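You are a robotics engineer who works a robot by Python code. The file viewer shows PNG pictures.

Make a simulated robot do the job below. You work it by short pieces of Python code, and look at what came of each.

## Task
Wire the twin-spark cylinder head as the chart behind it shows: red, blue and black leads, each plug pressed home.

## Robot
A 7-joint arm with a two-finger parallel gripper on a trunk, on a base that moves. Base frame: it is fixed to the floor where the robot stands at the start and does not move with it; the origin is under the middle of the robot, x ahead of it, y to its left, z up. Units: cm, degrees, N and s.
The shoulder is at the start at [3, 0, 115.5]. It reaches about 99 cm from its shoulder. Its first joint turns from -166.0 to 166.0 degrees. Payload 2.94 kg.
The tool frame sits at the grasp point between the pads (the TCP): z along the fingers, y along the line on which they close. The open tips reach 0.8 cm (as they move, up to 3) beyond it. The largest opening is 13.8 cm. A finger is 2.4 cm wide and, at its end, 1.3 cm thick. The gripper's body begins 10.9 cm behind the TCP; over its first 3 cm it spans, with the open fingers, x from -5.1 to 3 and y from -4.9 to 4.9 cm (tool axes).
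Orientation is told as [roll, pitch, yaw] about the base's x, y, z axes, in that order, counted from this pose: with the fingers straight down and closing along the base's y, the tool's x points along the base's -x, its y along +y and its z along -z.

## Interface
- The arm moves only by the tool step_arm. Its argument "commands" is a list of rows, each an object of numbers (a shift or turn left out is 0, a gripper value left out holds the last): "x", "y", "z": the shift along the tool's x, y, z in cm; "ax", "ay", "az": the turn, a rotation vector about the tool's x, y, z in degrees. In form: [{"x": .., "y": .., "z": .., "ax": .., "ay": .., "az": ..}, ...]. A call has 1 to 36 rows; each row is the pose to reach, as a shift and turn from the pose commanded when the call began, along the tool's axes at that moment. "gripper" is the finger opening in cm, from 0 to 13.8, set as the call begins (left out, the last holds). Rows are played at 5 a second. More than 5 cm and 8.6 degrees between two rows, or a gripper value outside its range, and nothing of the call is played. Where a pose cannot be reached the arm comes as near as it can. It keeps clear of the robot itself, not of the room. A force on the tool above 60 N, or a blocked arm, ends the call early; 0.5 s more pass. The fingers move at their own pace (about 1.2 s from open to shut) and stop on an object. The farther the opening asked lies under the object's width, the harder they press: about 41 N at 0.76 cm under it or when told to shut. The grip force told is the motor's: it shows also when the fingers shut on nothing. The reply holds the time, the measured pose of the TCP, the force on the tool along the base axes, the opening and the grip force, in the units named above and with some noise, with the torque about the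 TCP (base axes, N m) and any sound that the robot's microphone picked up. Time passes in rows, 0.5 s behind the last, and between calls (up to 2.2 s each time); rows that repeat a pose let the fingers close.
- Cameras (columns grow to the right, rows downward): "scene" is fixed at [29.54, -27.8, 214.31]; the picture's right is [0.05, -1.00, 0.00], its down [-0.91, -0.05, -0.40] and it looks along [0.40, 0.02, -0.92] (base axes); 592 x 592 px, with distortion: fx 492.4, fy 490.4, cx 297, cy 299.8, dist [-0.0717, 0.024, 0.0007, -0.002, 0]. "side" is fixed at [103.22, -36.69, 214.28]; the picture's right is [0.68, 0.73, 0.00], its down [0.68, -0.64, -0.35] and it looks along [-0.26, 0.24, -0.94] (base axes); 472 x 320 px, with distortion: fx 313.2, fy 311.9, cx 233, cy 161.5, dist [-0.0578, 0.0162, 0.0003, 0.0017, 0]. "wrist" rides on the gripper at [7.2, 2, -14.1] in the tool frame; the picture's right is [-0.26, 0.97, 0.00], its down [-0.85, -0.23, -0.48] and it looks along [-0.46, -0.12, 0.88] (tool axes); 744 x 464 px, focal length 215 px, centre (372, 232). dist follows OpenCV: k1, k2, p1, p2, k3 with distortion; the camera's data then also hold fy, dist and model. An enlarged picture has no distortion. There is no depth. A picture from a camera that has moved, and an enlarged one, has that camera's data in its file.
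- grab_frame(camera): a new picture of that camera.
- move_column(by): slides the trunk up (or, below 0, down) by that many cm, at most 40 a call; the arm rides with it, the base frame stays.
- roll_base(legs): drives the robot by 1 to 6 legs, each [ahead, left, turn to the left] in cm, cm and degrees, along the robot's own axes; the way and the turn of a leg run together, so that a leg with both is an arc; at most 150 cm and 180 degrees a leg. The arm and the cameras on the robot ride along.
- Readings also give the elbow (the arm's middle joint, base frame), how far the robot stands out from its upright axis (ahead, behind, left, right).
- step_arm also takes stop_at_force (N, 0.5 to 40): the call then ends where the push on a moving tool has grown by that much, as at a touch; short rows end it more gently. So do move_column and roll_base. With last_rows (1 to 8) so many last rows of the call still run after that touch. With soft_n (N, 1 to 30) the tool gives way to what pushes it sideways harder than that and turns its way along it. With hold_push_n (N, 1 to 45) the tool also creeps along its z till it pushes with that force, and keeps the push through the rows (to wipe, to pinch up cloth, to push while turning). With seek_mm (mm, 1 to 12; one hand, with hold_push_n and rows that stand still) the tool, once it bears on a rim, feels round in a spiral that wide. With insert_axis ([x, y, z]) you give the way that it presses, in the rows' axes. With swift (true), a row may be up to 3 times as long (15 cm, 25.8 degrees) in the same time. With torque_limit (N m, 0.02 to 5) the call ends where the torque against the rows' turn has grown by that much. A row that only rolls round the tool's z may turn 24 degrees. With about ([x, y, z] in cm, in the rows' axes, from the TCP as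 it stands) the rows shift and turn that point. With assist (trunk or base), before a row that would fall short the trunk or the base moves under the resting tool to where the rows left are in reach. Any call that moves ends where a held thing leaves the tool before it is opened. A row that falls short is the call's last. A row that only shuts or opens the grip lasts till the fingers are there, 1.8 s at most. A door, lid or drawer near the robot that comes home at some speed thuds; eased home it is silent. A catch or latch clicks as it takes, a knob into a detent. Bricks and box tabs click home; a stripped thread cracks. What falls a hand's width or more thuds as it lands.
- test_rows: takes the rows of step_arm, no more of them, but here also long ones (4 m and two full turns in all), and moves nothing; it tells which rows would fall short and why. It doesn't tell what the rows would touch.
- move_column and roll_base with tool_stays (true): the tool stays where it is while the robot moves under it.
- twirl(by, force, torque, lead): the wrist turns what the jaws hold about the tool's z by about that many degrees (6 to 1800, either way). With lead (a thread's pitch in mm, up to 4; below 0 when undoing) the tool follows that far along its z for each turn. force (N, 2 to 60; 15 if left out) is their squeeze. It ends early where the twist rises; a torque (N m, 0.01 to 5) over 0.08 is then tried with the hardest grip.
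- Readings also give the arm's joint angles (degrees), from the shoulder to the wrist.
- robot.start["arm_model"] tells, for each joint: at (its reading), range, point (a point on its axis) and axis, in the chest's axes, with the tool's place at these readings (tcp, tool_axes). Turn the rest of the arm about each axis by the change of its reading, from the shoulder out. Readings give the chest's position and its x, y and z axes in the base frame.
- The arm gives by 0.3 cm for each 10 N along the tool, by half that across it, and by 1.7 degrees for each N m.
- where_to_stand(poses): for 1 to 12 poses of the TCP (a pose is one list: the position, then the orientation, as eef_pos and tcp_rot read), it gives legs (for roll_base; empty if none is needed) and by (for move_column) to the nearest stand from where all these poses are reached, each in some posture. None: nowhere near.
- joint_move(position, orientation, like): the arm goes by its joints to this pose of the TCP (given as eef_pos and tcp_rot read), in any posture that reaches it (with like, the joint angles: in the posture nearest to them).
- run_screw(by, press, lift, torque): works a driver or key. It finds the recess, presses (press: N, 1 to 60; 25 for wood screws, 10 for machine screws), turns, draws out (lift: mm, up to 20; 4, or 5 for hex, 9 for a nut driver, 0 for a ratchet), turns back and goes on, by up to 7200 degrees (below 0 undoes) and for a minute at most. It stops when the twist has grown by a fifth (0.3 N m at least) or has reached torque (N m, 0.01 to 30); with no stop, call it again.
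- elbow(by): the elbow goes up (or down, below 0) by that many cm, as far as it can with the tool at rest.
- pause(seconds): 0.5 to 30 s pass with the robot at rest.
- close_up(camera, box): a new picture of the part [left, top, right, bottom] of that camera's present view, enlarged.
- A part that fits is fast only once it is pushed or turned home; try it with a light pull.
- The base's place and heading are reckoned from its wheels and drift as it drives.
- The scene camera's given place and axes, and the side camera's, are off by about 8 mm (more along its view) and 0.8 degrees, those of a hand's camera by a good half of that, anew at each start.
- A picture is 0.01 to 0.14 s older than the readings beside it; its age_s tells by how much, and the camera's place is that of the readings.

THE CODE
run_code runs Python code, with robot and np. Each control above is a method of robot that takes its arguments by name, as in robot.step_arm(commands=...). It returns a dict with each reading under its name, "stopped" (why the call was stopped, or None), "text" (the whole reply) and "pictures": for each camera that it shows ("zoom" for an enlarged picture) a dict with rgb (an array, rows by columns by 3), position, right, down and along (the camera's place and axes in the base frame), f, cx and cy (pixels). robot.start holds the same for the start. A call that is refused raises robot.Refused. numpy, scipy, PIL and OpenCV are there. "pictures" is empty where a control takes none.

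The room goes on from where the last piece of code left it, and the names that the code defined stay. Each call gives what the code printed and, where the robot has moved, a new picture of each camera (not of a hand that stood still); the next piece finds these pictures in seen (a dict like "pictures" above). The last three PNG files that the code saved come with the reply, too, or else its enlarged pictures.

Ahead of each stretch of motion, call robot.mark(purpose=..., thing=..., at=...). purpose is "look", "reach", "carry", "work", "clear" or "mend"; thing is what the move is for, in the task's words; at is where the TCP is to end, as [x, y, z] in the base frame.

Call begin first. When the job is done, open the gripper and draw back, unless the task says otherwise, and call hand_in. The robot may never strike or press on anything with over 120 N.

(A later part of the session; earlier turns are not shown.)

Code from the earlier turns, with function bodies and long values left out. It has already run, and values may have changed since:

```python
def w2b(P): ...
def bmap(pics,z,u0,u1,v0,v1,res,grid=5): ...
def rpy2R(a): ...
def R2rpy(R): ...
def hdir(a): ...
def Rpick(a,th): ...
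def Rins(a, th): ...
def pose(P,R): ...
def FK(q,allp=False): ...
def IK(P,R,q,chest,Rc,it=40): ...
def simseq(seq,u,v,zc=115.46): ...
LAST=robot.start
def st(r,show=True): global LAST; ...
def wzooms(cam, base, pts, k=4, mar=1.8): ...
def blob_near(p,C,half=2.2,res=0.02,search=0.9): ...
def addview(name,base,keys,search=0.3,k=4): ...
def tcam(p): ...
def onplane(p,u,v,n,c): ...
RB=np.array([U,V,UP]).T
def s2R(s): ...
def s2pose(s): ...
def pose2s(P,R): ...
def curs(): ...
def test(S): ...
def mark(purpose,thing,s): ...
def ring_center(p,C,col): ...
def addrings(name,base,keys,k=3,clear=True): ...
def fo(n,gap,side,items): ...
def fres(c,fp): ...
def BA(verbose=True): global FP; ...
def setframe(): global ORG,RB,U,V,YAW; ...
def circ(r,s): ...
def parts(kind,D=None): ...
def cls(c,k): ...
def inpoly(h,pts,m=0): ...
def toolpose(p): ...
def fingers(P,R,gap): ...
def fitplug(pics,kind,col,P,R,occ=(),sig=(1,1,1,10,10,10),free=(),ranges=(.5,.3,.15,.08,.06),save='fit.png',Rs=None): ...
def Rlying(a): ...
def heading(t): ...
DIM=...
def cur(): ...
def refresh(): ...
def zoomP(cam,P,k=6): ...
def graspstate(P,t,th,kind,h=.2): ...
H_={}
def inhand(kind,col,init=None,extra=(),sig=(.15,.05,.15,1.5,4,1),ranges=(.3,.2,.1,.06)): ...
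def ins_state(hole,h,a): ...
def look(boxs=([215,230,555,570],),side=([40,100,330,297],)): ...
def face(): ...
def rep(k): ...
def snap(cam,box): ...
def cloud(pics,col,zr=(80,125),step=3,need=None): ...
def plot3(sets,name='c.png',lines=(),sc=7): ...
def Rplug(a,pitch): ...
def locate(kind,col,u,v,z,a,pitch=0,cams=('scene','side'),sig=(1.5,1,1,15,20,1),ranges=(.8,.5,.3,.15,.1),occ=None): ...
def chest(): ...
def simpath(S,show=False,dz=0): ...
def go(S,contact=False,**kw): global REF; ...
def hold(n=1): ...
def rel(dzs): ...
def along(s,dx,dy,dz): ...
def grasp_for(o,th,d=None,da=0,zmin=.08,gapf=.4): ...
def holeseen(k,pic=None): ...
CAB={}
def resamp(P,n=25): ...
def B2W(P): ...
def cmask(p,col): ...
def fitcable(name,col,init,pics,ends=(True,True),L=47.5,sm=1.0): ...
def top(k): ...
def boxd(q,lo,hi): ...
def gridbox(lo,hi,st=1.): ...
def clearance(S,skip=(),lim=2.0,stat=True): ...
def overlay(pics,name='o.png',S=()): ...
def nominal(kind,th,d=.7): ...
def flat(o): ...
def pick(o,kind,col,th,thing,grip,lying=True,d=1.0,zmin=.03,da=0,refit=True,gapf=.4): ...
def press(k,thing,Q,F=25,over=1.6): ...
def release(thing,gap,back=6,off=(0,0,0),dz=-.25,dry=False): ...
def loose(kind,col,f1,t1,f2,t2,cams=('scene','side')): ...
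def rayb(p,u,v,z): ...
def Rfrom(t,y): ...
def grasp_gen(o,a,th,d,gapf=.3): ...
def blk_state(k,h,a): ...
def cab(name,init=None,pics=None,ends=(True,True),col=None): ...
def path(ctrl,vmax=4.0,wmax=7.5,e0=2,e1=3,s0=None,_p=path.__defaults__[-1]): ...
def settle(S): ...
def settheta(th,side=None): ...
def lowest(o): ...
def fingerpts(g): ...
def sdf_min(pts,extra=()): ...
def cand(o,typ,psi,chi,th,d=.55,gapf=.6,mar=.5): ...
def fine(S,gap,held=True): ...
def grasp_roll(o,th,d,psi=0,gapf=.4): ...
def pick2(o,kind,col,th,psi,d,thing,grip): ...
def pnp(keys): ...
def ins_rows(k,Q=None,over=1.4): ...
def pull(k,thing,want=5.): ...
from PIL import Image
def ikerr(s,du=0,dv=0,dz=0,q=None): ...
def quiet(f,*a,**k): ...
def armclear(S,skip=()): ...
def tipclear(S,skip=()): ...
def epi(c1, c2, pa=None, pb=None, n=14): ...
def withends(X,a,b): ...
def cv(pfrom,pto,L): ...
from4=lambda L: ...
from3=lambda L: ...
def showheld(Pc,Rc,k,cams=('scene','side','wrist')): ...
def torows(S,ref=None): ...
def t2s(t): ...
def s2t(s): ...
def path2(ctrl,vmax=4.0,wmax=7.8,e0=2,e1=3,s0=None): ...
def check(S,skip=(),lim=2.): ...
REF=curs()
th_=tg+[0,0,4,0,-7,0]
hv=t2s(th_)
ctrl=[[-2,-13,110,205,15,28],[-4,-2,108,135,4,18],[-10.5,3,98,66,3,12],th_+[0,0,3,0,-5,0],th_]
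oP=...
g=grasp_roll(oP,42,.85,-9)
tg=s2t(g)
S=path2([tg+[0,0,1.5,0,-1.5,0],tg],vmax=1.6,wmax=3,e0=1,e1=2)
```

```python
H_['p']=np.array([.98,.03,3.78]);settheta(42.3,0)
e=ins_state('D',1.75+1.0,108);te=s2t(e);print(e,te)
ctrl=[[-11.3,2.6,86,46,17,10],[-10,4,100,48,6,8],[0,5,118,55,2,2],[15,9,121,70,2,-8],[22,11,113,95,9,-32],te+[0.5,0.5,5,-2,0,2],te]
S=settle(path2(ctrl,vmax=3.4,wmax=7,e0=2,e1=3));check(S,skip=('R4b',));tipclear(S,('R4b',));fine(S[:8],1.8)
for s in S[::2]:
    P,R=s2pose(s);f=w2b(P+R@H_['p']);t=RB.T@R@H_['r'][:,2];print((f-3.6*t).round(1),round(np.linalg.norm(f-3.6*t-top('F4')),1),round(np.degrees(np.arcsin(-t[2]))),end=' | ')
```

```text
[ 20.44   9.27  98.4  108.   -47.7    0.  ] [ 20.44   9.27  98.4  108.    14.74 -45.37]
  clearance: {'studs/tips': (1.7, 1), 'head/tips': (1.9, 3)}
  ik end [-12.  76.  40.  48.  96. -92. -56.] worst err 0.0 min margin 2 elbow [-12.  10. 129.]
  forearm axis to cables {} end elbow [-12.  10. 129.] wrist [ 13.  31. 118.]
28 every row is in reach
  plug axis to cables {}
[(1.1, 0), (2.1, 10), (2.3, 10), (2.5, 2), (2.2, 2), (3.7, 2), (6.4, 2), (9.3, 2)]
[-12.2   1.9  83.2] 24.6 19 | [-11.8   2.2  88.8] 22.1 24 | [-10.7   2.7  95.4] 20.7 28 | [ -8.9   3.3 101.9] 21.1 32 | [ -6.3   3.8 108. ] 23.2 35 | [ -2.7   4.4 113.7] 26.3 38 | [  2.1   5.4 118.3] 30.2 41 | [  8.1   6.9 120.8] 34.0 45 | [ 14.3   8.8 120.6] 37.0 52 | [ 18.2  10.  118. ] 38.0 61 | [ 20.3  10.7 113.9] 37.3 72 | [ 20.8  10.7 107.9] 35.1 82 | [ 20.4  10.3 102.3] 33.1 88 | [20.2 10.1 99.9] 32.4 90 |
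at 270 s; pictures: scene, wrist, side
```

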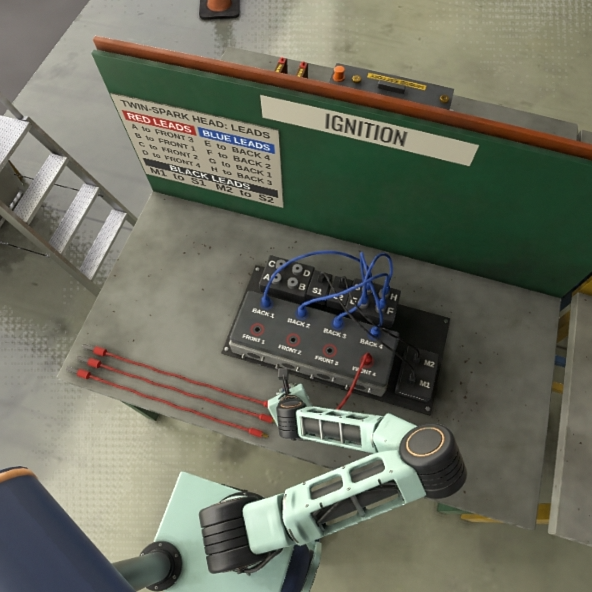

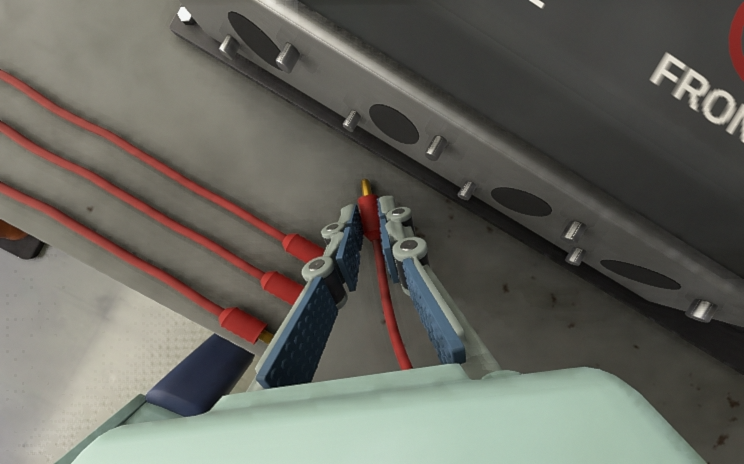

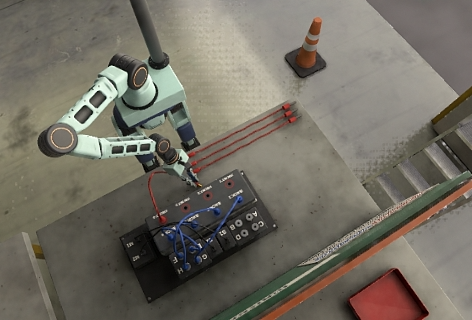

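```python
ctrl=[[-11.5,2.5,86,46,16,10],[-10.5,4,100,48,5,8],[-1,5,115.5,55,2,2],[14,9,118.5,70,2,-6],[21.5,11,112,95,9,-30],te+[0.5,0.5,5,-2,0,2],te]
S=settle(path2(ctrl,vmax=3.3,wmax=7,e0=2,e1=4));ok=check(S,skip=('R4b',));tipclear(S,('R4b',))
if ok:
    mark('carry','red lead pin plug to D',e);r=go(S)
    p1=snap('scene',[230,220,450,400]);p2=snap('side',[140,160,290,290])
    Image.fromarray(p1['rgb']).save('a.png');Image.fromarray(p2['rgb']).save('b.png')
    oh=inhand('pin','r')
```

```text
clearance: {'studs/tips': (1.8, 1)}
  ik end [-12.  76.  40.  48.  96. -92. -56.] worst err 0.0 min margin 2 elbow [-12.  10. 129.]
  forearm axis to cables {} end elbow [-12.  10. 129.] wrist [ 13.  31. 118.]
28 every row is in reach
  plug axis to cables {'GB1': (4.4, 15)}
t 275.9 stop None | bench [19.65 12.14 99.47] rot [0.0, -47.3, -85.7] F [-0.8, 0.6, 0.2] T [0.03, -0.01, -0.01] gap 1.72 41.2 q [-12.4, 75.8, 40.0, 47.7, 95.7, -91.7, -56.7]
   > joints allow a turn about the tool's z of: [230.0, -110.0]
   now [ 20.44   9.21  98.14 108.25 -47.51   0.1 ] err [-0.   -0.06 -0.26  0.25  0.19  0.1 ]
fit pin n 62 med px 0.58 dx [ 0.04  0.02 -0.01 -0.83  1.45  0.1 ] sd [0.02 0.01 0.07 0.99 0.44 0.85] {}
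in hand [1.01 0.05 3.78] tip [2.33 0.07 4.92] theta 40.8 side 0.6 | world face [20.2  10.08 95.98] tip [20.2  10.13 94.23]
at 276 s; pictures: scene, wrist, side, a.png, b.png, fit.png
```

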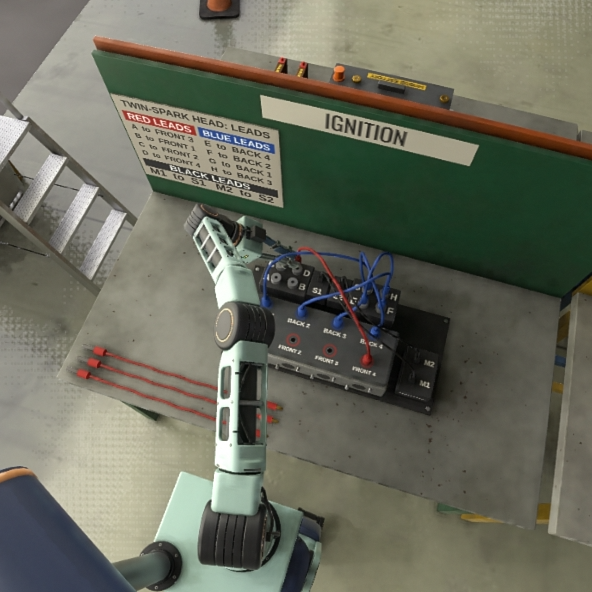

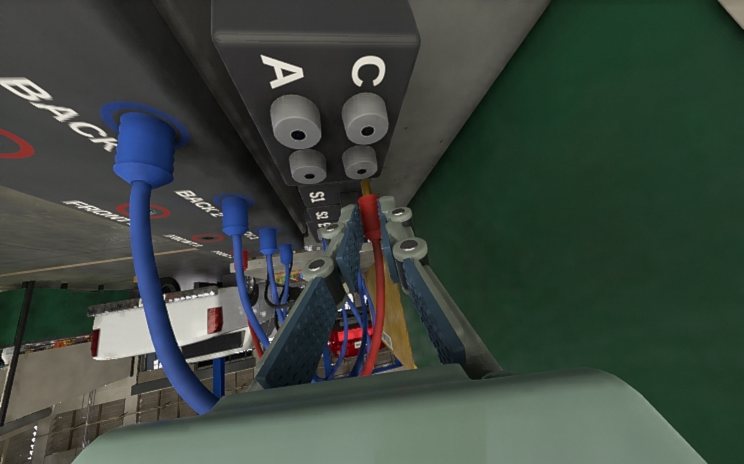

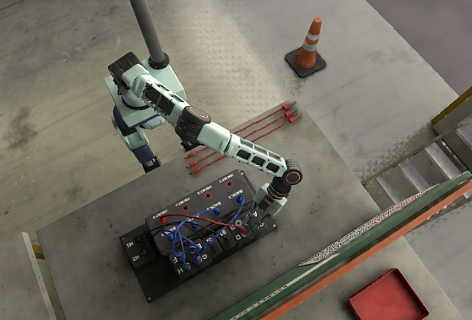

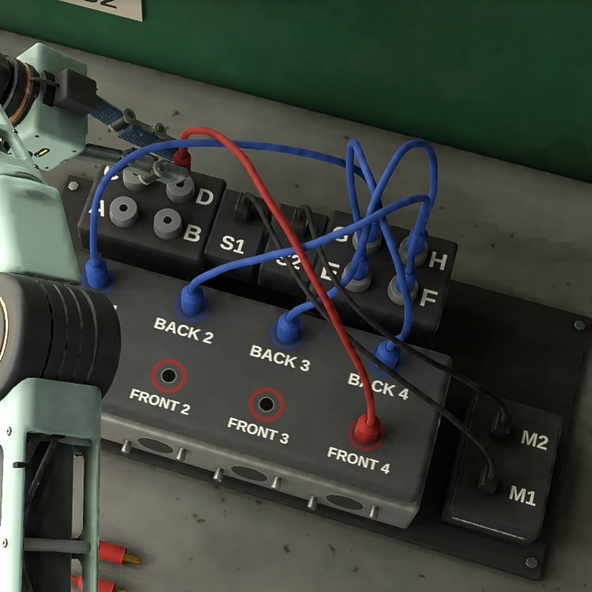

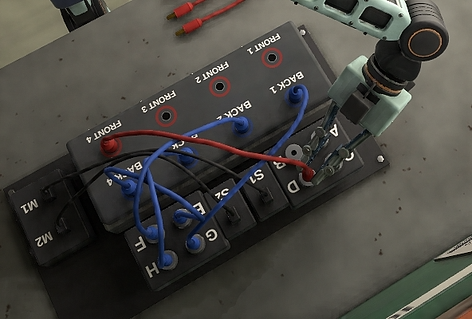

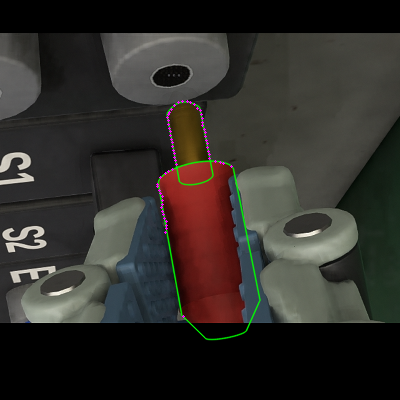

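```python
Pc,Rc=pnp(['A','B','C','D']);print(pose2s(Pc,Rc),REF)
showheld(Pc,Rc,'D')
```

```text
A [-0.1   0.15] 0.987 True | B [-0.08  0.23] 0.981 True | C [-0.17  0.14] 0.991 True | D [-0.16  0.21] 0.98 True | 
 pose corr (bench) [0.12 0.03 0.15] [-0.01  0.03 -0.07] sd [0.02 0.04 0.03] cost 1.8
[ 20.55   9.24  98.29 108.22 -47.52   0.15] [ 20.44   9.21  98.14 108.25 -47.51   0.1 ]
tip [20.31 10.16 94.38]
at 276 s; pictures: h.png
```

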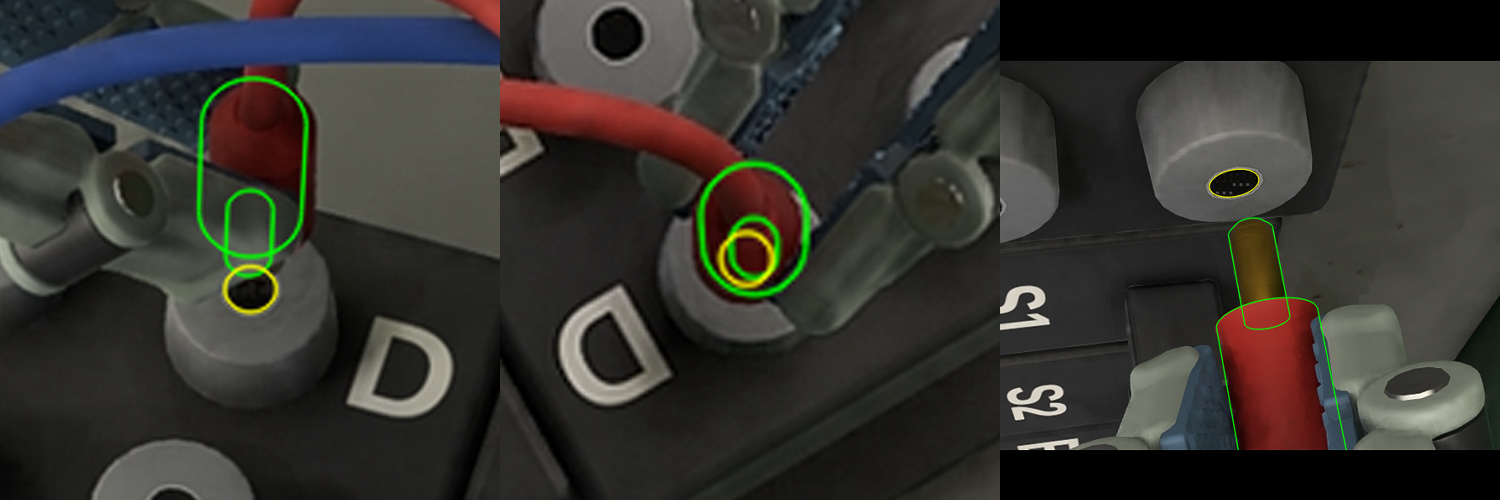

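```python
def inhand3(Pc,Rc,cams=('scene','side'),sig=(.3,.3,.3,1.,1.5,1)):
    P,R=cur();p0,r0=Rc@H_['p']+Pc,Rc@H_['r']
    p=dict(zoomP('wrist',p0));M=Rc@R.T;p['position']=Pc+M@(np.array(p['position'])-P)
    for n in('right','down','along'): p[n]=M@np.array(p[n])
    o=fitplug([p]+[zoomP(c,p0) for c in cams],H_['kind'],H_['col'],p0,r0,occ=fingers(Pc,Rc,LAST['finger_gap']),sig=sig,ranges=(.3,.2,.12,.08),Rs=Rc)
    pp,rr=Rc.T@(o[0]-Pc),Rc.T@o[1];t=rr[:,2]
    print('in hand',pp,'tip',pp+t*DIM[H_['kind']]['Lp'],'theta %.1f side %.1f'%(np.degrees(np.arctan2(t[2],t[0])),np.degrees(np.arcsin(t[1]))),'world tip',w2b(o[0]+o[1][:,2]*DIM[H_['kind']]['Lp']))
    return pp,rr
pp,rr=inhand3(Pc,Rc)
```

```text
fit pin n 120 med px 0.44 dx [-0.07 -0.03  0.21 -0.35 -0.84  0.14] sd [0.   0.   0.01 0.8  0.22 0.7 ] {}
in hand [0.94 0.02 3.99] tip [2.25 0.04 5.15] theta 41.7 side 1.0 world tip [20.36  9.94 94.29]
at 276 s; pictures: fit.png
```

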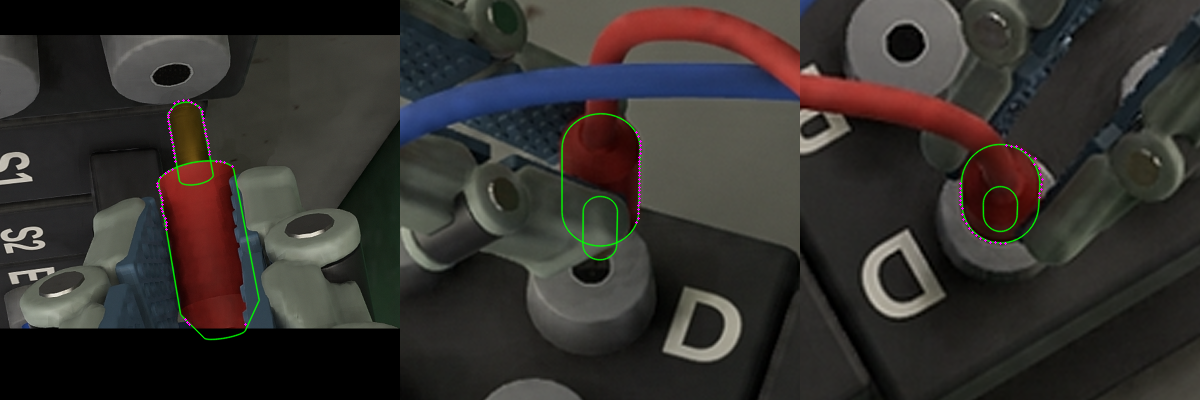

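```python
H_['p']=pp.copy();H_['r']=rr;settheta(41.8,.5)
REF=pose2s(Pc,Rc)
ok=press('D','red lead pin plug into D',None,over=1.9);print(ok)
if ok: ok2=pull('D','red lead pin plug in D')
p1=snap('scene',[230,220,450,400]);p2=snap('side',[140,160,290,290])
Image.fromarray(p1['rgb']).save('a.png');Image.fromarray(p2['rgb']).save('b.png')
```

```text
t 279.0 stop stopped in row 12: the force on the tool changed by as much as was asked; the commanded pose now lies on the row's line, as far along as the tool got | bench [19.49 12.37 96.75] rot [-0.6, -49.0, -86.1] F [-1.9, 1.6, 4.2] T [0.01, 0.04, -0.06] gap 1.8 40.6 q [-14.6, 80.1, 38.7, 43.0, 94.9, -92.0, -56.5]
   > joints allow a turn about the tool's z of: [230.0, -110.0]
   > heard: snap
   > stopped in row 12: the force on the tool changed by as much as was asked; the commanded pose now lies on the row's line, as far along as the tool got
   now [ 20.28   9.5   95.64 107.78 -49.01   0.7 ] err [-0.12  0.04  1.77 -0.44 -0.81 -0.05]
   face rel hole [-0.11  0.01 -0.14] force bench [-2.23  1.1   4.2 ]
True
t 279.8 stop None | bench [19.49 12.32 96.78] rot [-0.6, -48.3, -85.5] F [0.7, 0.7, -7.8] T [0.14, -0.03, 0.0] gap 1.8 40.6 q [-13.7, 79.0, 39.1, 45.2, 95.1, -91.3, -56.1]
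   > mean force: [0.66, 0.09, -6.54]
   > joints allow a turn about the tool's z of: [230.0, -110.0]
   now [ 20.33   9.45  95.63 108.27 -48.24   0.66] err [ 0.05 -0.05 -0.47  0.49  0.77 -0.05]
   face rel hole [-0.07 -0.01 -0.14] force bench [ 0.51  0.85 -7.8 ]
   HOLDS 0.0
at 280 s; pictures: scene, wrist, side, a.png, b.png
```

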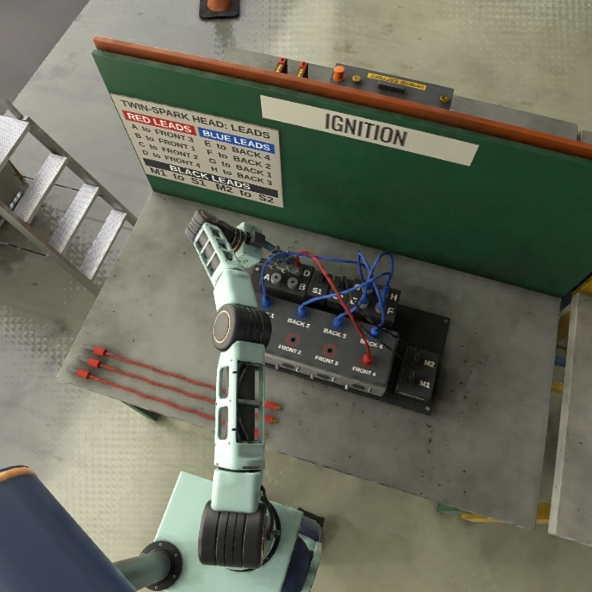

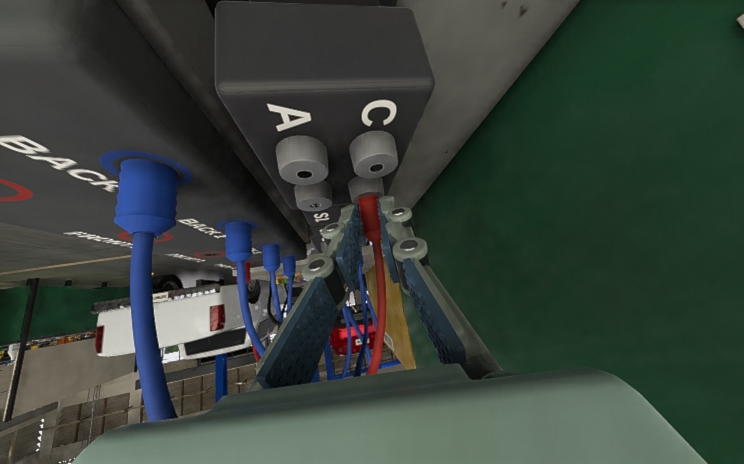

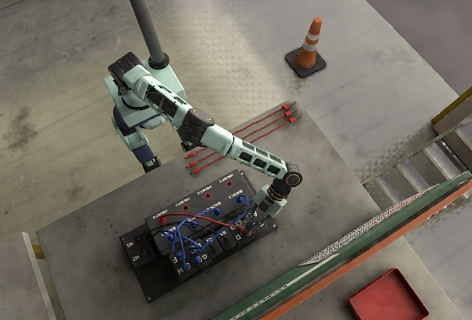

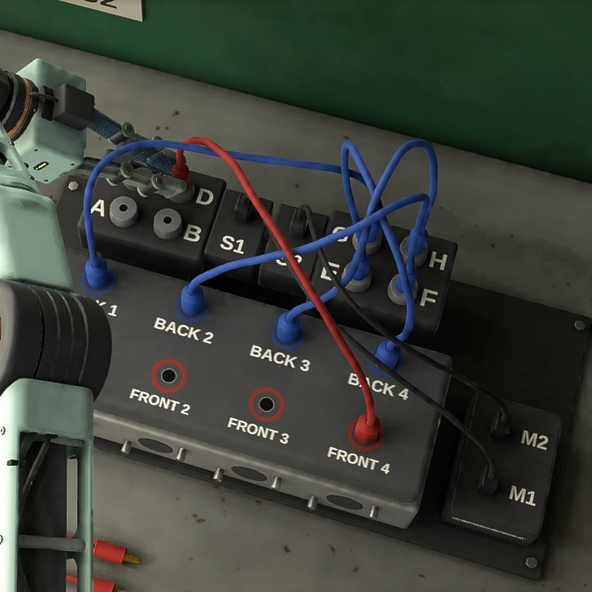

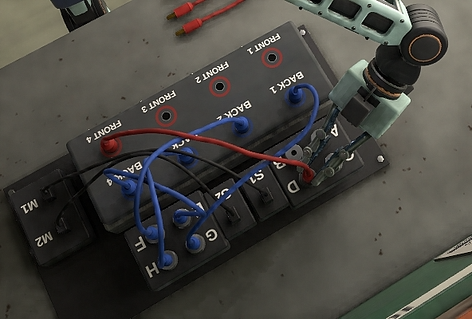

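```python
del CAB['R4b']
X=epi([(368,424),(368,390),(345,345),(300,272),(255,195),(222,152),(195,140),(181,147),(179,165)],[(110,143),(115,135),(135,130),(170,135),(220,147),(265,158),(295,164),(308,172)])
cab('DF4',withends(X,'F4','D'),[p1,p2],col='r')
X=epi([(95,262),(90,220),(92,185),(110,157),(150,143),(220,153),(290,163),(345,167),(368,188),(371,218)],[(297,92),(305,85),(316,98),(313,118),(295,143),(260,170),(220,205),(200,230),(195,240)])
cab('GB1',withends(X,'B1','G'),[p1,p2],col='b')
old={k:CAB[k] for k in CAB}
for k in ('FB2','HB3','EB4'): cab(k,pics=[p1,p2])
overlay([p1,p2])
print(CAB['GB1'][0].round(1).tolist())
```

```text
DF4 [[0.1, -15.0, 96.1], [1.4, -13.3, 101.6], [3.4, -10.0, 106.1], [6.4, -5.8, 109.1], [10.3, -1.6, 110.4], [14.5, 2.6, 110.2], [18.0, 6.7, 107.9], [19.6, 9.5, 103.0], [20.2, 10.1, 97.1]]
GB1 [[7.8, 15.0, 96.1], [8.8, 15.6, 101.9], [12.1, 15.8, 106.6], [15.9, 11.9, 108.5], [17.1, 6.2, 108.1], [17.8, 0.3, 108.1], [19.0, -5.5, 107.2], [20.0, -9.4, 103.0], [20.2, -10.1, 97.2]]
FB2 [[7.8, 4.9, 96.1], [7.8, 3.2, 101.7], [8.2, -0.7, 106.2], [8.7, -4.8, 110.3], [10.3, -9.0, 114.2], [14.4, -12.9, 114.0], [16.7, -14.4, 109.0], [16.1, -14.5, 103.1], [15.7, -14.9, 97.2]]
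HB3 [[20.2, -14.8, 97.1], [21.3, -14.8, 102.9], [21.9, -13.9, 108.8], [20.0, -12.1, 114.1], [15.0, -10.3, 115.9], [10.3, -10.0, 112.5], [8.0, -9.1, 107.2], [7.5, -6.7, 101.8], [7.9, -5.1, 96.1]]
EB4 [[15.8, -10.0, 97.1], [17.0, -8.6, 102.6], [19.2, -6.3, 107.7], [18.4, -6.5, 113.3], [13.9, -9.4, 115.3], [9.8, -12.8, 112.9], [7.7, -15.2, 108.0], [7.5, -15.4, 102.1], [7.8, -15.0, 96.1]]
[[7.8, 15.0, 96.1], [7.8, 15.0, 98.1], [8.2, 15.3, 100.0], [8.8, 15.6, 101.9], [9.6, 15.9, 103.6], [10.7, 16.1, 105.2], [12.1, 15.8, 106.6], [13.5, 15.0, 107.7], [14.9, 13.6, 108.3], [15.9, 11.9, 108.5], [16.5, 10.1, 108.4], [16.8, 8.1, 108.2], [17.1, 6.2, 108.1], [17.3, 4.2, 108.0], [17.5, 2.2, 108.0], [17.8, 0.3, 108.1], [18.2, -1.7, 108.0], [18.6, -3.6, 107.8], [19.0, -5.5, 107.2], [19.4, -7.1, 106.2], [19.8, -8.5, 104.7], [20.0, -9.4, 103.0], [20.1, -10.0, 101.1], [20.2, -10.2, 99.1], [20.2, -10.1, 97.2]]
at 280 s; pictures: o.png
```

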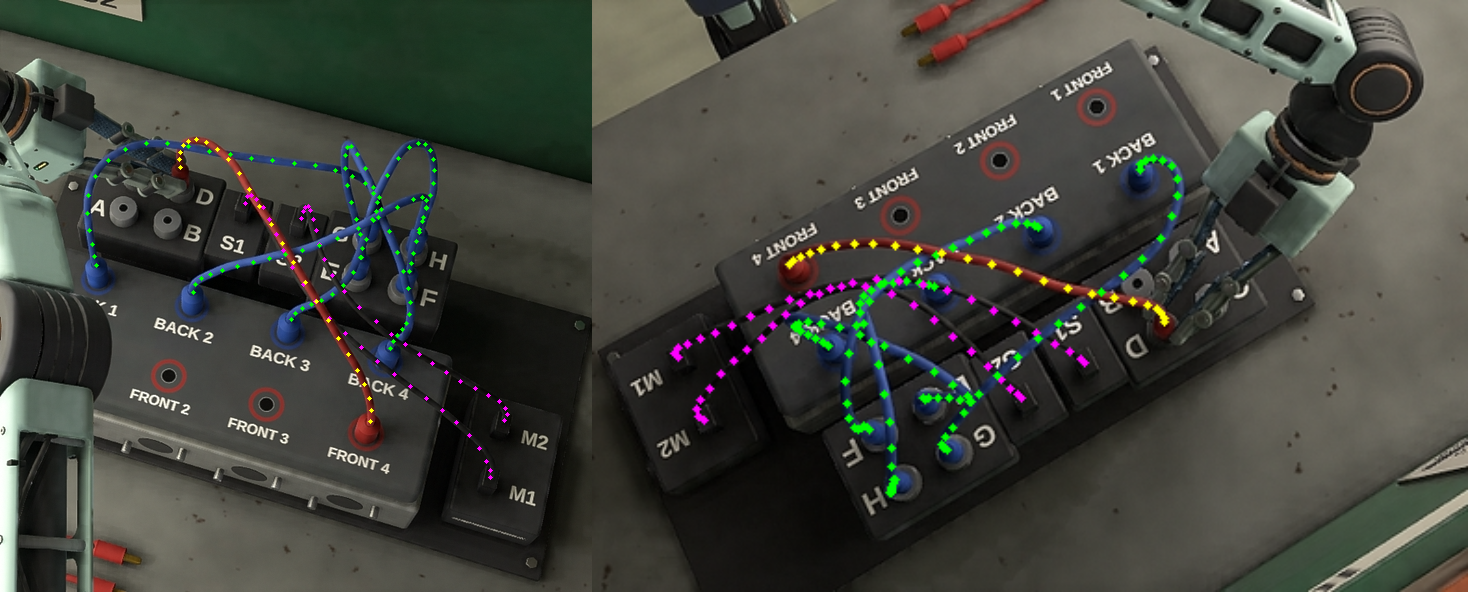

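```python
Hs=dict(H_)
for th in (46,52):
    nominal('pin',th,.8)
    for a in (180,188,196):
        e=ins_state('B',0,a);print(th,a,quiet(clearance,[e,e+[0,0,2.8,0,0,0],e+[-4,-.5,5,0,0,0],e+[-9,-1,6,0,0,0]],lim=3.,stat=False))
H_.update(Hs)
oL3=locate('pin','r',-16.04,4.85,80.88,270,0,cams=('scene','side'),sig=(.03,.5,.5,5,.5,1),ranges=(.5,.3,.15,.1))
g=grasp_for(flat(oL3),50,1.0,zmin=.05);hv=g+[0,0,4.5,0,0,0];th_=s2t(hv);print(th_)
n0=REF+[0,0,-.45,0,0,0];t1=s2t(along(n0,0,0,-4));t2=s2t(along(n0,0,0,-8)+[-1,0,0,0,0,0]);print(t1,t2)
for a1 in (270,-90):
    f=lambda x:108+(a1-108)*x
    ctrl=[t1,t2,[10,22,108,f(.2),10,-35],[-3,20,106,f(.55),4,-35],[-15,9,96,f(.92),0,-48],np.r_[th_[:2],th_[2]+3,a1,th_[4:]],np.r_[th_[:3],a1,th_[4:]]]
    S=np.vstack([[n0,n0],settle(path2(ctrl,s0=n0,vmax=4.2,wmax=8.2,e0=2,e1=2))]);check(S)
```

```text
46 180 {('GB1', 'fingers'): (1.2, 0), ('FB2', 'fingers'): (2.0, 2), ('GB1', 'tips'): (2.9, 2), ('FB2', 'tips'): (2.5, 3)}
46 188 {('GB1', 'fingers'): (2.2, 0), ('FB2', 'fingers'): (1.5, 0), ('FB2', 'palm'): (2.6, 0), ('FB2', 'tips'): (2.3, 3)}
46 196 {('FB2', 'fingers'): (0.9, 0), ('FB2', 'palm'): (1.2, 0), ('GB1', 'fingers'): (2.6, 2), ('FB2', 'tips'): (2.1, 3)}
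52 180 {('GB1', 'fingers'): (1.4, 0), ('GB1', 'palm'): (2.7, 0), ('FB2', 'fingers'): (2.1, 2), ('GB1', 'tips'): (2.9, 2), ('FB2', 'tips'): (2.4, 3)}
52 188 {('GB1', 'fingers'): (2.3, 2), ('FB2', 'fingers'): (2.1, 2), ('FB2', 'palm'): (2.6, 0), ('FB2', 'tips'): (2.3, 3)}
52 196 {('FB2', 'fingers'): (1.8, 0), ('FB2', 'palm'): (1.3, 0), ('GB1', 'fingers'): (2.6, 2), ('FB2', 'tips'): (2.1, 3)}
fit pin n 291 med px 0.24 dx [ 0.04  0.07 -0.05 -0.12 -0.13  2.1 ] sd [0.01 0.   0.01 0.12 0.35 1.82] {}
face [-16.11   4.9   80.92] heading 269.9 pitch 0.1 tip [-16.11   3.15  80.92]
grasp depth 0.85
[-16.1    6.84  84.57 269.88  -0.1  -50.  ]
[ 19.41  12.39  98.27 107.46  14.2  -46.91] [ 17.53  15.28 100.89 107.46  14.2  -46.91]
  clearance: {'GB1/palm': (1.6, 1), 'DF4/tips': (0.6, 0), 'DF4/fingers': (1.4, 1), 'packL/tips': (0.3, 0), 'GB1/tips': (1.2, 6), 'GB1/fingers': (1.3, 5)}
  ik end [   1.   80.   53.  111.  100. -100. -166.] worst err 0.0 min margin 6 elbow [-11.   2. 127.]
  forearm axis to cables {} end elbow [-11.   2. 127.] wrist [-16.  29. 105.]
28 every row is in reach
  clearance: {'GB1/palm': (1.6, 1), 'DF4/tips': (0.6, 0), 'DF4/fingers': (1.4, 1), 'packL/tips': (0.3, 0)}
  ik end [-42.  58.   1. 111. 138. -58. 172.] worst err 0.0 min margin 0 elbow [-23.  22. 139.]
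  forearm axis to cables {} end elbow [-23.  22. 139.] wrist [-16.  29. 105.]
31 every row is in reach
at 280 s; pictures: scene, wrist, side, fit.png
```

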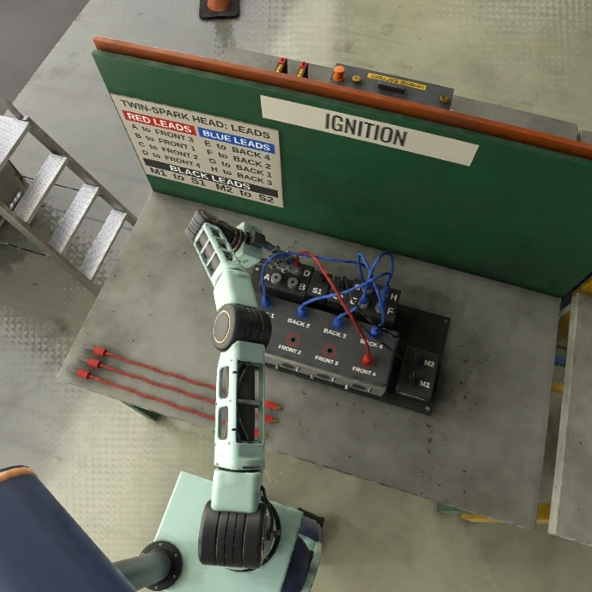

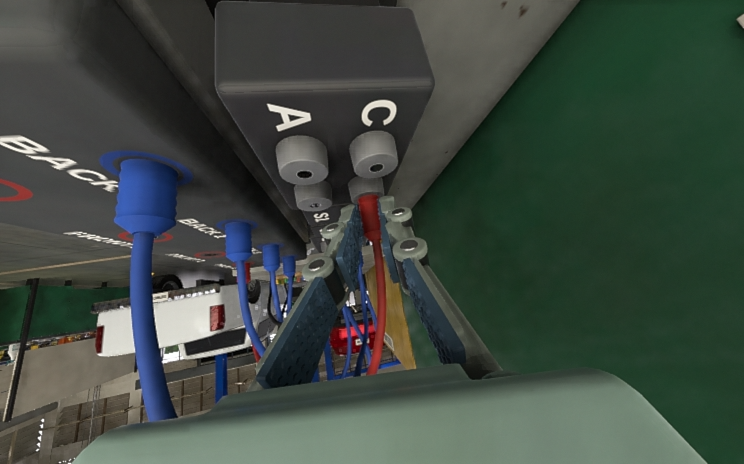

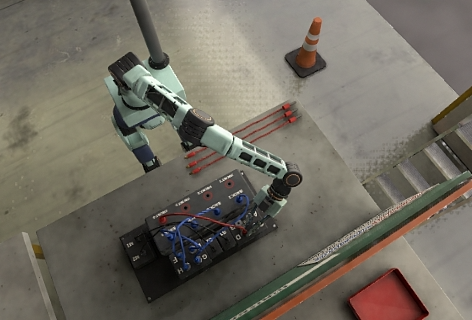

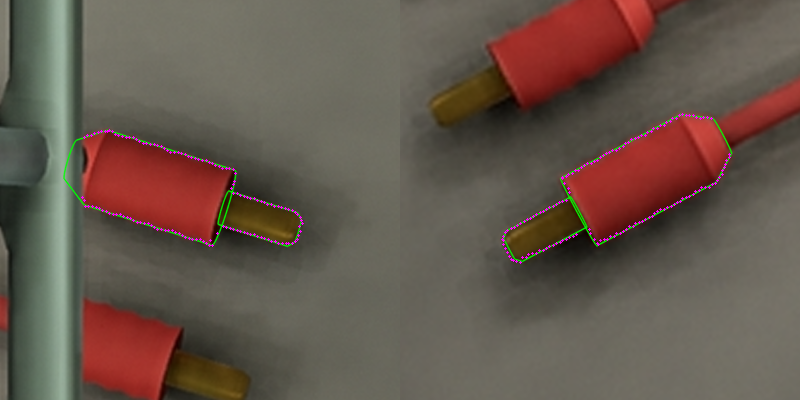

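```python
f=lambda x:108+162*x
t2=s2t(along(n0,0,0,-10))
ctrl=[t1,t2,[12,25,104,f(.15),11,-38],[-3,24,103,f(.55),4,-38],[-15,10,95,f(.92),0,-48],th_+[0,0,3,0,0,0],th_]
S=np.vstack([[n0,n0],settle(path2(ctrl,s0=n0,vmax=4.2,wmax=8.2,e0=2,e1=2))]);ok=check(S)
ok2=check(np.vstack([S[:-1],path([g],s0=hv,vmax=2,e0=0,e1=0)]))
```

```text
clearance: {'GB1/palm': (1.6, 1), 'DF4/tips': (0.6, 0), 'DF4/fingers': (1.4, 1), 'packL/tips': (0.3, 0)}
  ik end [   1.   80.   53.  111.  100. -100. -165.] worst err 0.0 min margin 7 elbow [-11.   2. 127.]
  forearm axis to cables {} end elbow [-11.   2. 127.] wrist [-16.  29. 105.]
29 every row is in reach
  clearance: {'GB1/palm': (1.6, 1), 'DF4/tips': (0.6, 0), 'DF4/fingers': (1.4, 1), 'packL/tips': (0.3, 0)}
  ik end [  -1.   85.   49.  107.   96.  -98. -165.] worst err 0.0 min margin 7 elbow [-11.   3. 123.]
  forearm axis to cables {} end elbow [-11.   3. 123.] wrist [-16.  29. 100.]
31 every row is in reach
at 280 s; pictures: scene, wrist, side
```

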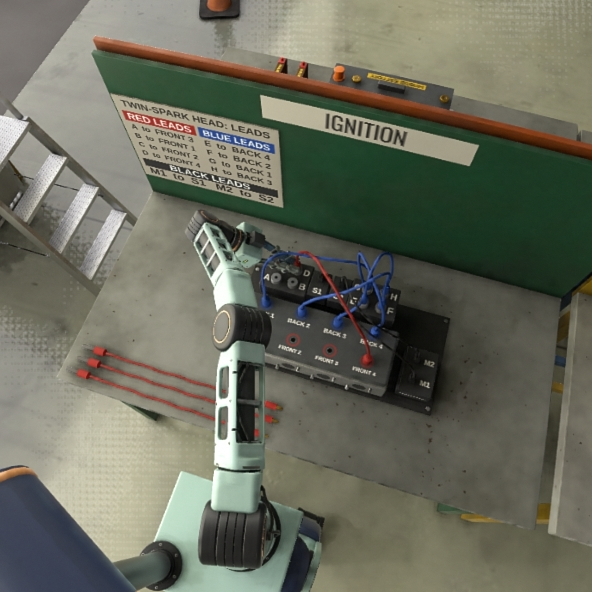

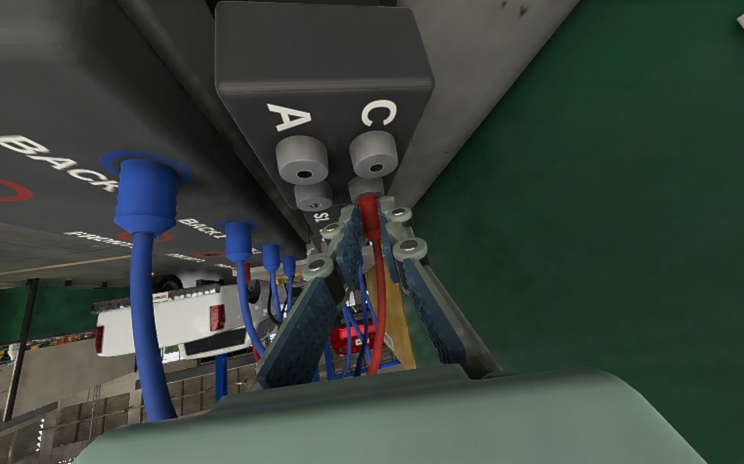

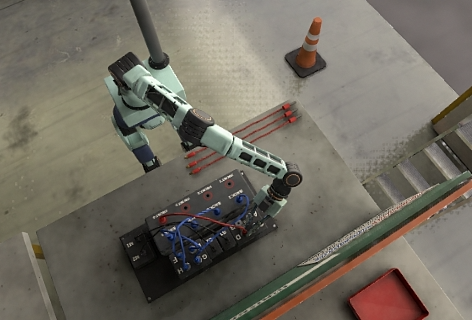

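```python
mark('reach','red lead pin plug (for B), after letting go at D',hv);r=go(S,gripper=2.45)
oL3=locate('pin','r',*w2b(oL3[0])[:2],80.9,270,0,cams=('wrist',),ranges=(.5,.3,.2,.12,.08),sig=(.003,.4,.4,3,.3,1))
```

```text
t 285.8 stop None | bench [-15.91   8.24  87.32] rot [0.0, 49.3, 76.6] F [0.1, -0.9, -0.3] T [-0.02, 0.0, 0.02] gap 2.41 0.1 q [-1.8, 75.3, 48.0, 112.1, 103.1, -93.7, -167.0]
   > joints allow a turn about the tool's z of: [360.0, 0.0]
   now [-15.94   6.69  84.67 270.4   49.36  -0.05] err [ 0.16 -0.15  0.1   0.51 -0.64 -0.05]
fit pin n 93 med px 0.51 dx [ 0.   -0.07  0.05 -0.47  0.36 -0.13] sd [0.   0.   0.01 0.08 0.39 1.01] {}
face [-16.04   4.84  80.9 ] heading 269.5 pitch -0.4 tip [-16.05   3.09  80.91]
at 286 s; pictures: scene, wrist, side, fit.png
```

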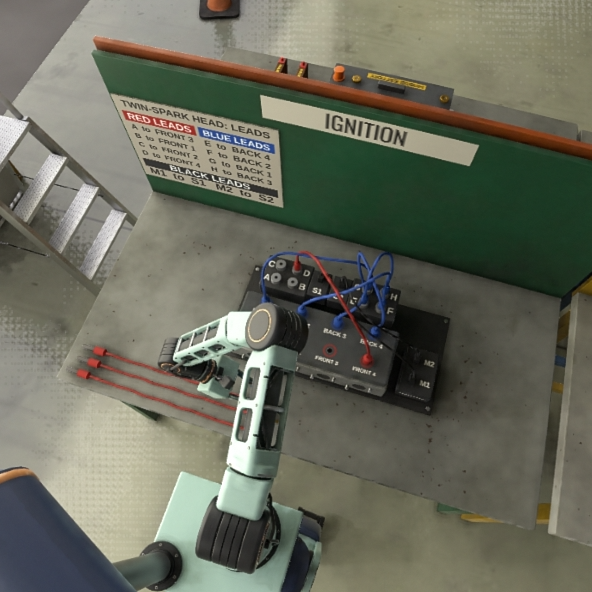

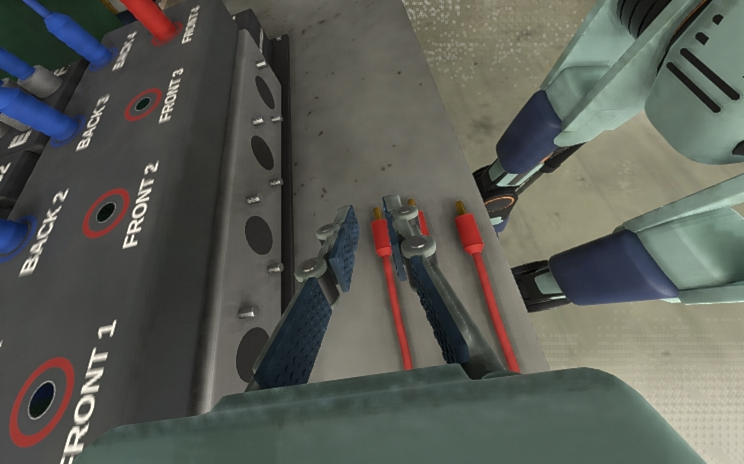

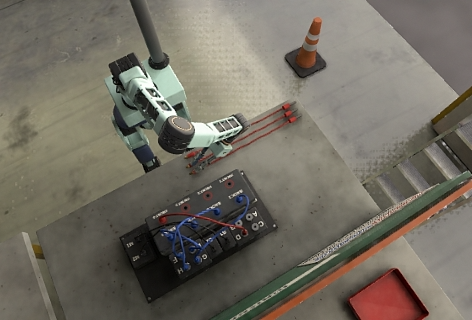

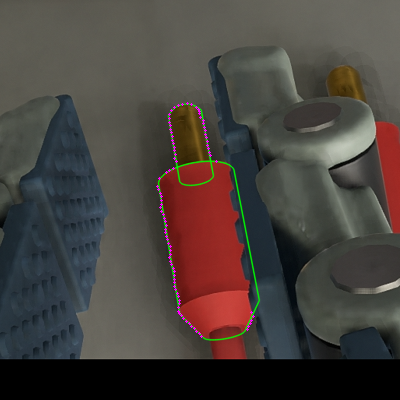

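```python
oh=pick(oL3,'pin','r',49.5,'red lead pin plug (for B)',.5,zmin=.05,refit=False)
```

```text
grasp depth 0.83
t 287.1 stop None | bench [-16.35   8.25  82.85] rot [0.0, 49.4, 75.4] F [0.8, -0.4, 1.3] T [-0.02, 0.0, 0.01] gap 2.41 0.0 q [-4.1, 80.7, 44.4, 107.6, 100.6, -91.4, -165.9]
   > joints allow a turn about the tool's z of: [360.0, 0.0]
   now [-16.13   6.82  79.93 269.42  49.33  -0.07] err [-0.1   0.02 -0.14 -0.12 -0.17 -0.07]
t 288.0 stop None | bench [-16.37   8.26  82.83] rot [0.0, 49.4, 75.5] F [-0.1, -0.3, -0.8] T [0.03, -0.03, 0.01] gap 1.81 40.5 q [-4.1, 80.7, 44.4, 107.7, 100.6, -91.3, -165.8]
   > mean force: [0.15, -0.23, 0.21]
   > joints allow a turn about the tool's z of: [360.0, 0.0]
   now [-16.15   6.83  79.92 269.43  49.3   -0.05] err [-0.13  0.03 -0.15 -0.11 -0.2  -0.05]
fit pin n 56 med px 0.57 dx [-0.03  0.14 -0.05 -0.85 -0.38 -0.05] sd [0.02 0.01 0.07 0.84 0.36 0.96] {}
in hand [0.82 0.01 3.8 ] tip [1.95 0.02 5.13] theta 49.7 side 0.5 | world face [-16.18   4.9   80.91] tip [-16.21   3.15  80.9 ]
at 288 s; pictures: scene, wrist, side, fit.png
```

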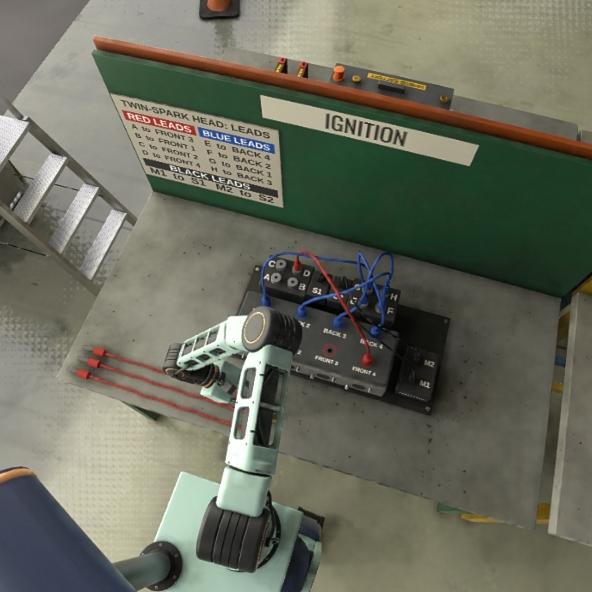

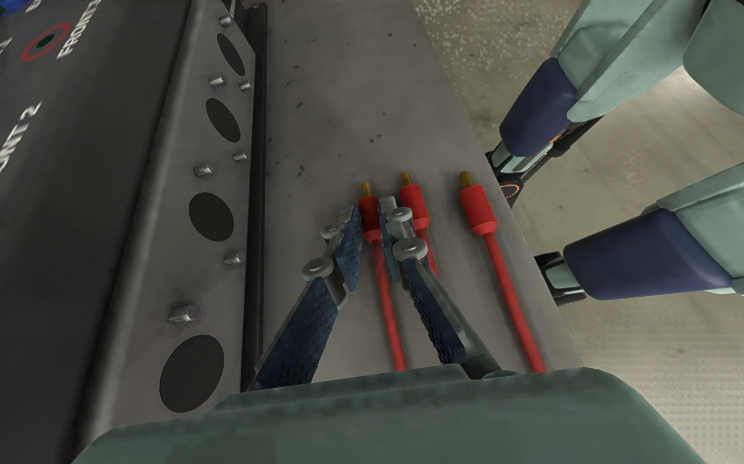

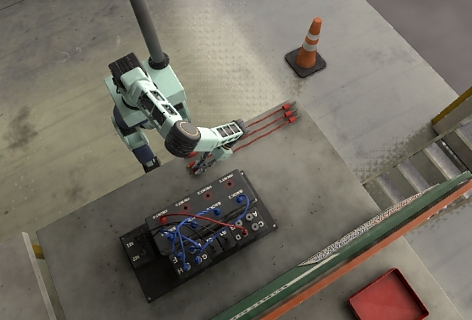

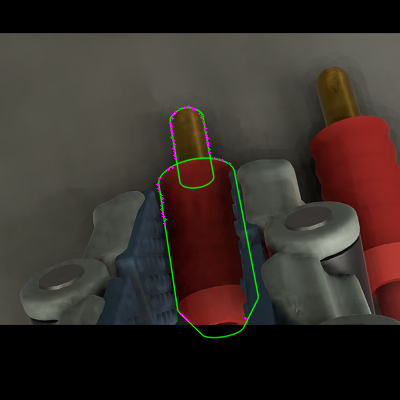

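```python
H_['p']=np.array([.76,.0,3.96]);settheta(49.5,.3)
e=ins_state('B',1.75+1.0,189);te=s2t(e);print(e,te)
ctrl=[[-16,7.5,86,268,0,-45],[-15,9,98,250,12,-25],[-6,9,104,210,32,0],[5,8.8,102.5,191,39,6],te+[-2,-.3,2.2,0,0,0],te]
S=settle(path2(ctrl,vmax=3.2,wmax=7,e0=2,e1=4));ok=check(S,lim=3);tipclear(S);fine(S[::2],1.8)
```

```text
[ 16.64  10.23  98.27 189.26 -40.5    0.39] [ 16.64  10.23  98.27 189.11  40.04   6.09]
  clearance: {'FB2/tips': (2.1, 19), 'FB2/fingers': (1.7, 20), 'GB1/fingers': (2.3, 21)}
  ik end [ 42.  65.  68. 116.  58. -47. -95.] worst err 0.0 min margin 1 elbow [-20. -20. 137.]
  forearm axis to cables {} end elbow [-20. -20. 137.] wrist [ -4.   7. 120.]
26 every row is in reach
  plug axis to cables {'FB2': (4.3, 19), 'DF4': (4.2, 25)}
[(1.0, 0), (5.8, 0), (7.7, 2), (7.9, 2), (8.8, 2), (8.5, 2), (7.7, 2), (7.1, 2), (7.0, 2), (6.1, 2), (4.7, 2), (4.6, 2), (5.2, 2)]
at 288 s; pictures: scene, wrist, side
```

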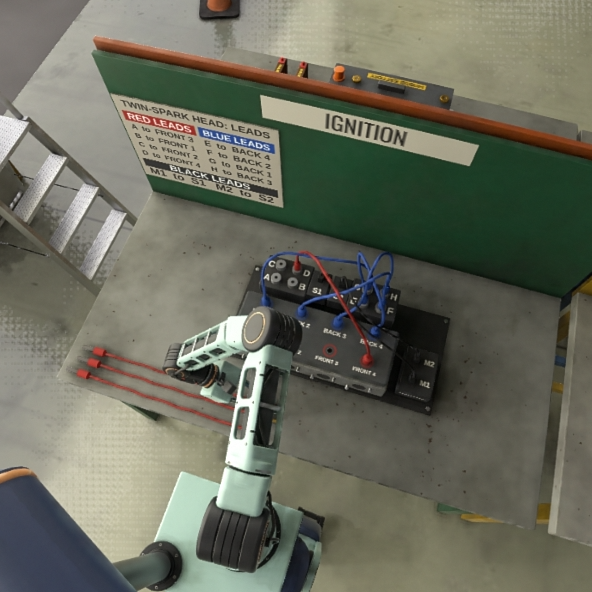

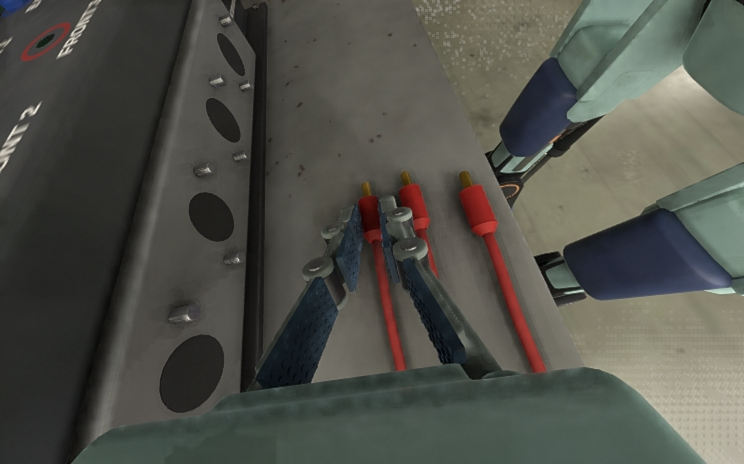

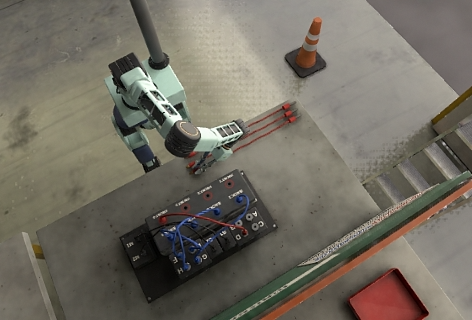

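```python
ctrl=[[-16,7.5,86,267,0,-45],[-14.5,9,98,248,12,-25],[-6,9.3,103.5,210,32,0],[5,9.3,102,190,39,5],te+[-2,-.2,2.0,0,0,0],te]
S=settle(path2(ctrl,vmax=3.2,wmax=7,e0=2,e1=4));ok=check(S,lim=3)
if ok:
    mark('carry','red lead pin plug to B',e);r=go(S)
    p1=snap('scene',[130,220,430,450]);p2=snap('side',[140,110,330,290])
    Image.fromarray(p1['rgb']).save('a.png');Image.fromarray(p2['rgb']).save('b.png')
    oh=inhand('pin','r')
```

```text
clearance: {'FB2/tips': (2.4, 19), 'GB1/tips': (2.8, 19), 'GB1/fingers': (2.2, 20), 'FB2/fingers': (1.7, 19)}
  ik end [ 42.  65.  68. 116.  58. -46. -94.] worst err 0.0 min margin 2 elbow [-20. -19. 137.]
  forearm axis to cables {} end elbow [-20. -19. 137.] wrist [ -4.   7. 120.]
25 every row is in reach
t 293.4 stop None | bench [13.87  9.76 99.48] rot [-0.7, -40.2, -4.4] F [-0.4, 0.7, -0.2] T [-0.02, -0.03, -0.01] gap 1.81 40.9 q [42.1, 66.5, 69.0, 115.4, 57.7, -47.9, -96.0]
   > joints allow a turn about the tool's z of: [300.0, -300.0]
   now [ 16.51  10.21  97.86 189.55 -40.08   0.72] err [-0.13 -0.03 -0.41  0.29  0.42  0.33]
fit pin n 56 med px 0.32 dx [ 0.06  0.   -0.16  0.43  1.41 -0.24] sd [0.02 0.01 0.06 0.8  0.33 0.88] {}
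in hand [0.82 0.01 3.8 ] tip [ 1.99 -0.    5.1 ] theta 48.1 side -0.2 | world face [15.51 10.03 95.94] tip [15.46 10.   94.2 ]
at 294 s; pictures: scene, wrist, side, a.png, b.png, fit.png
```

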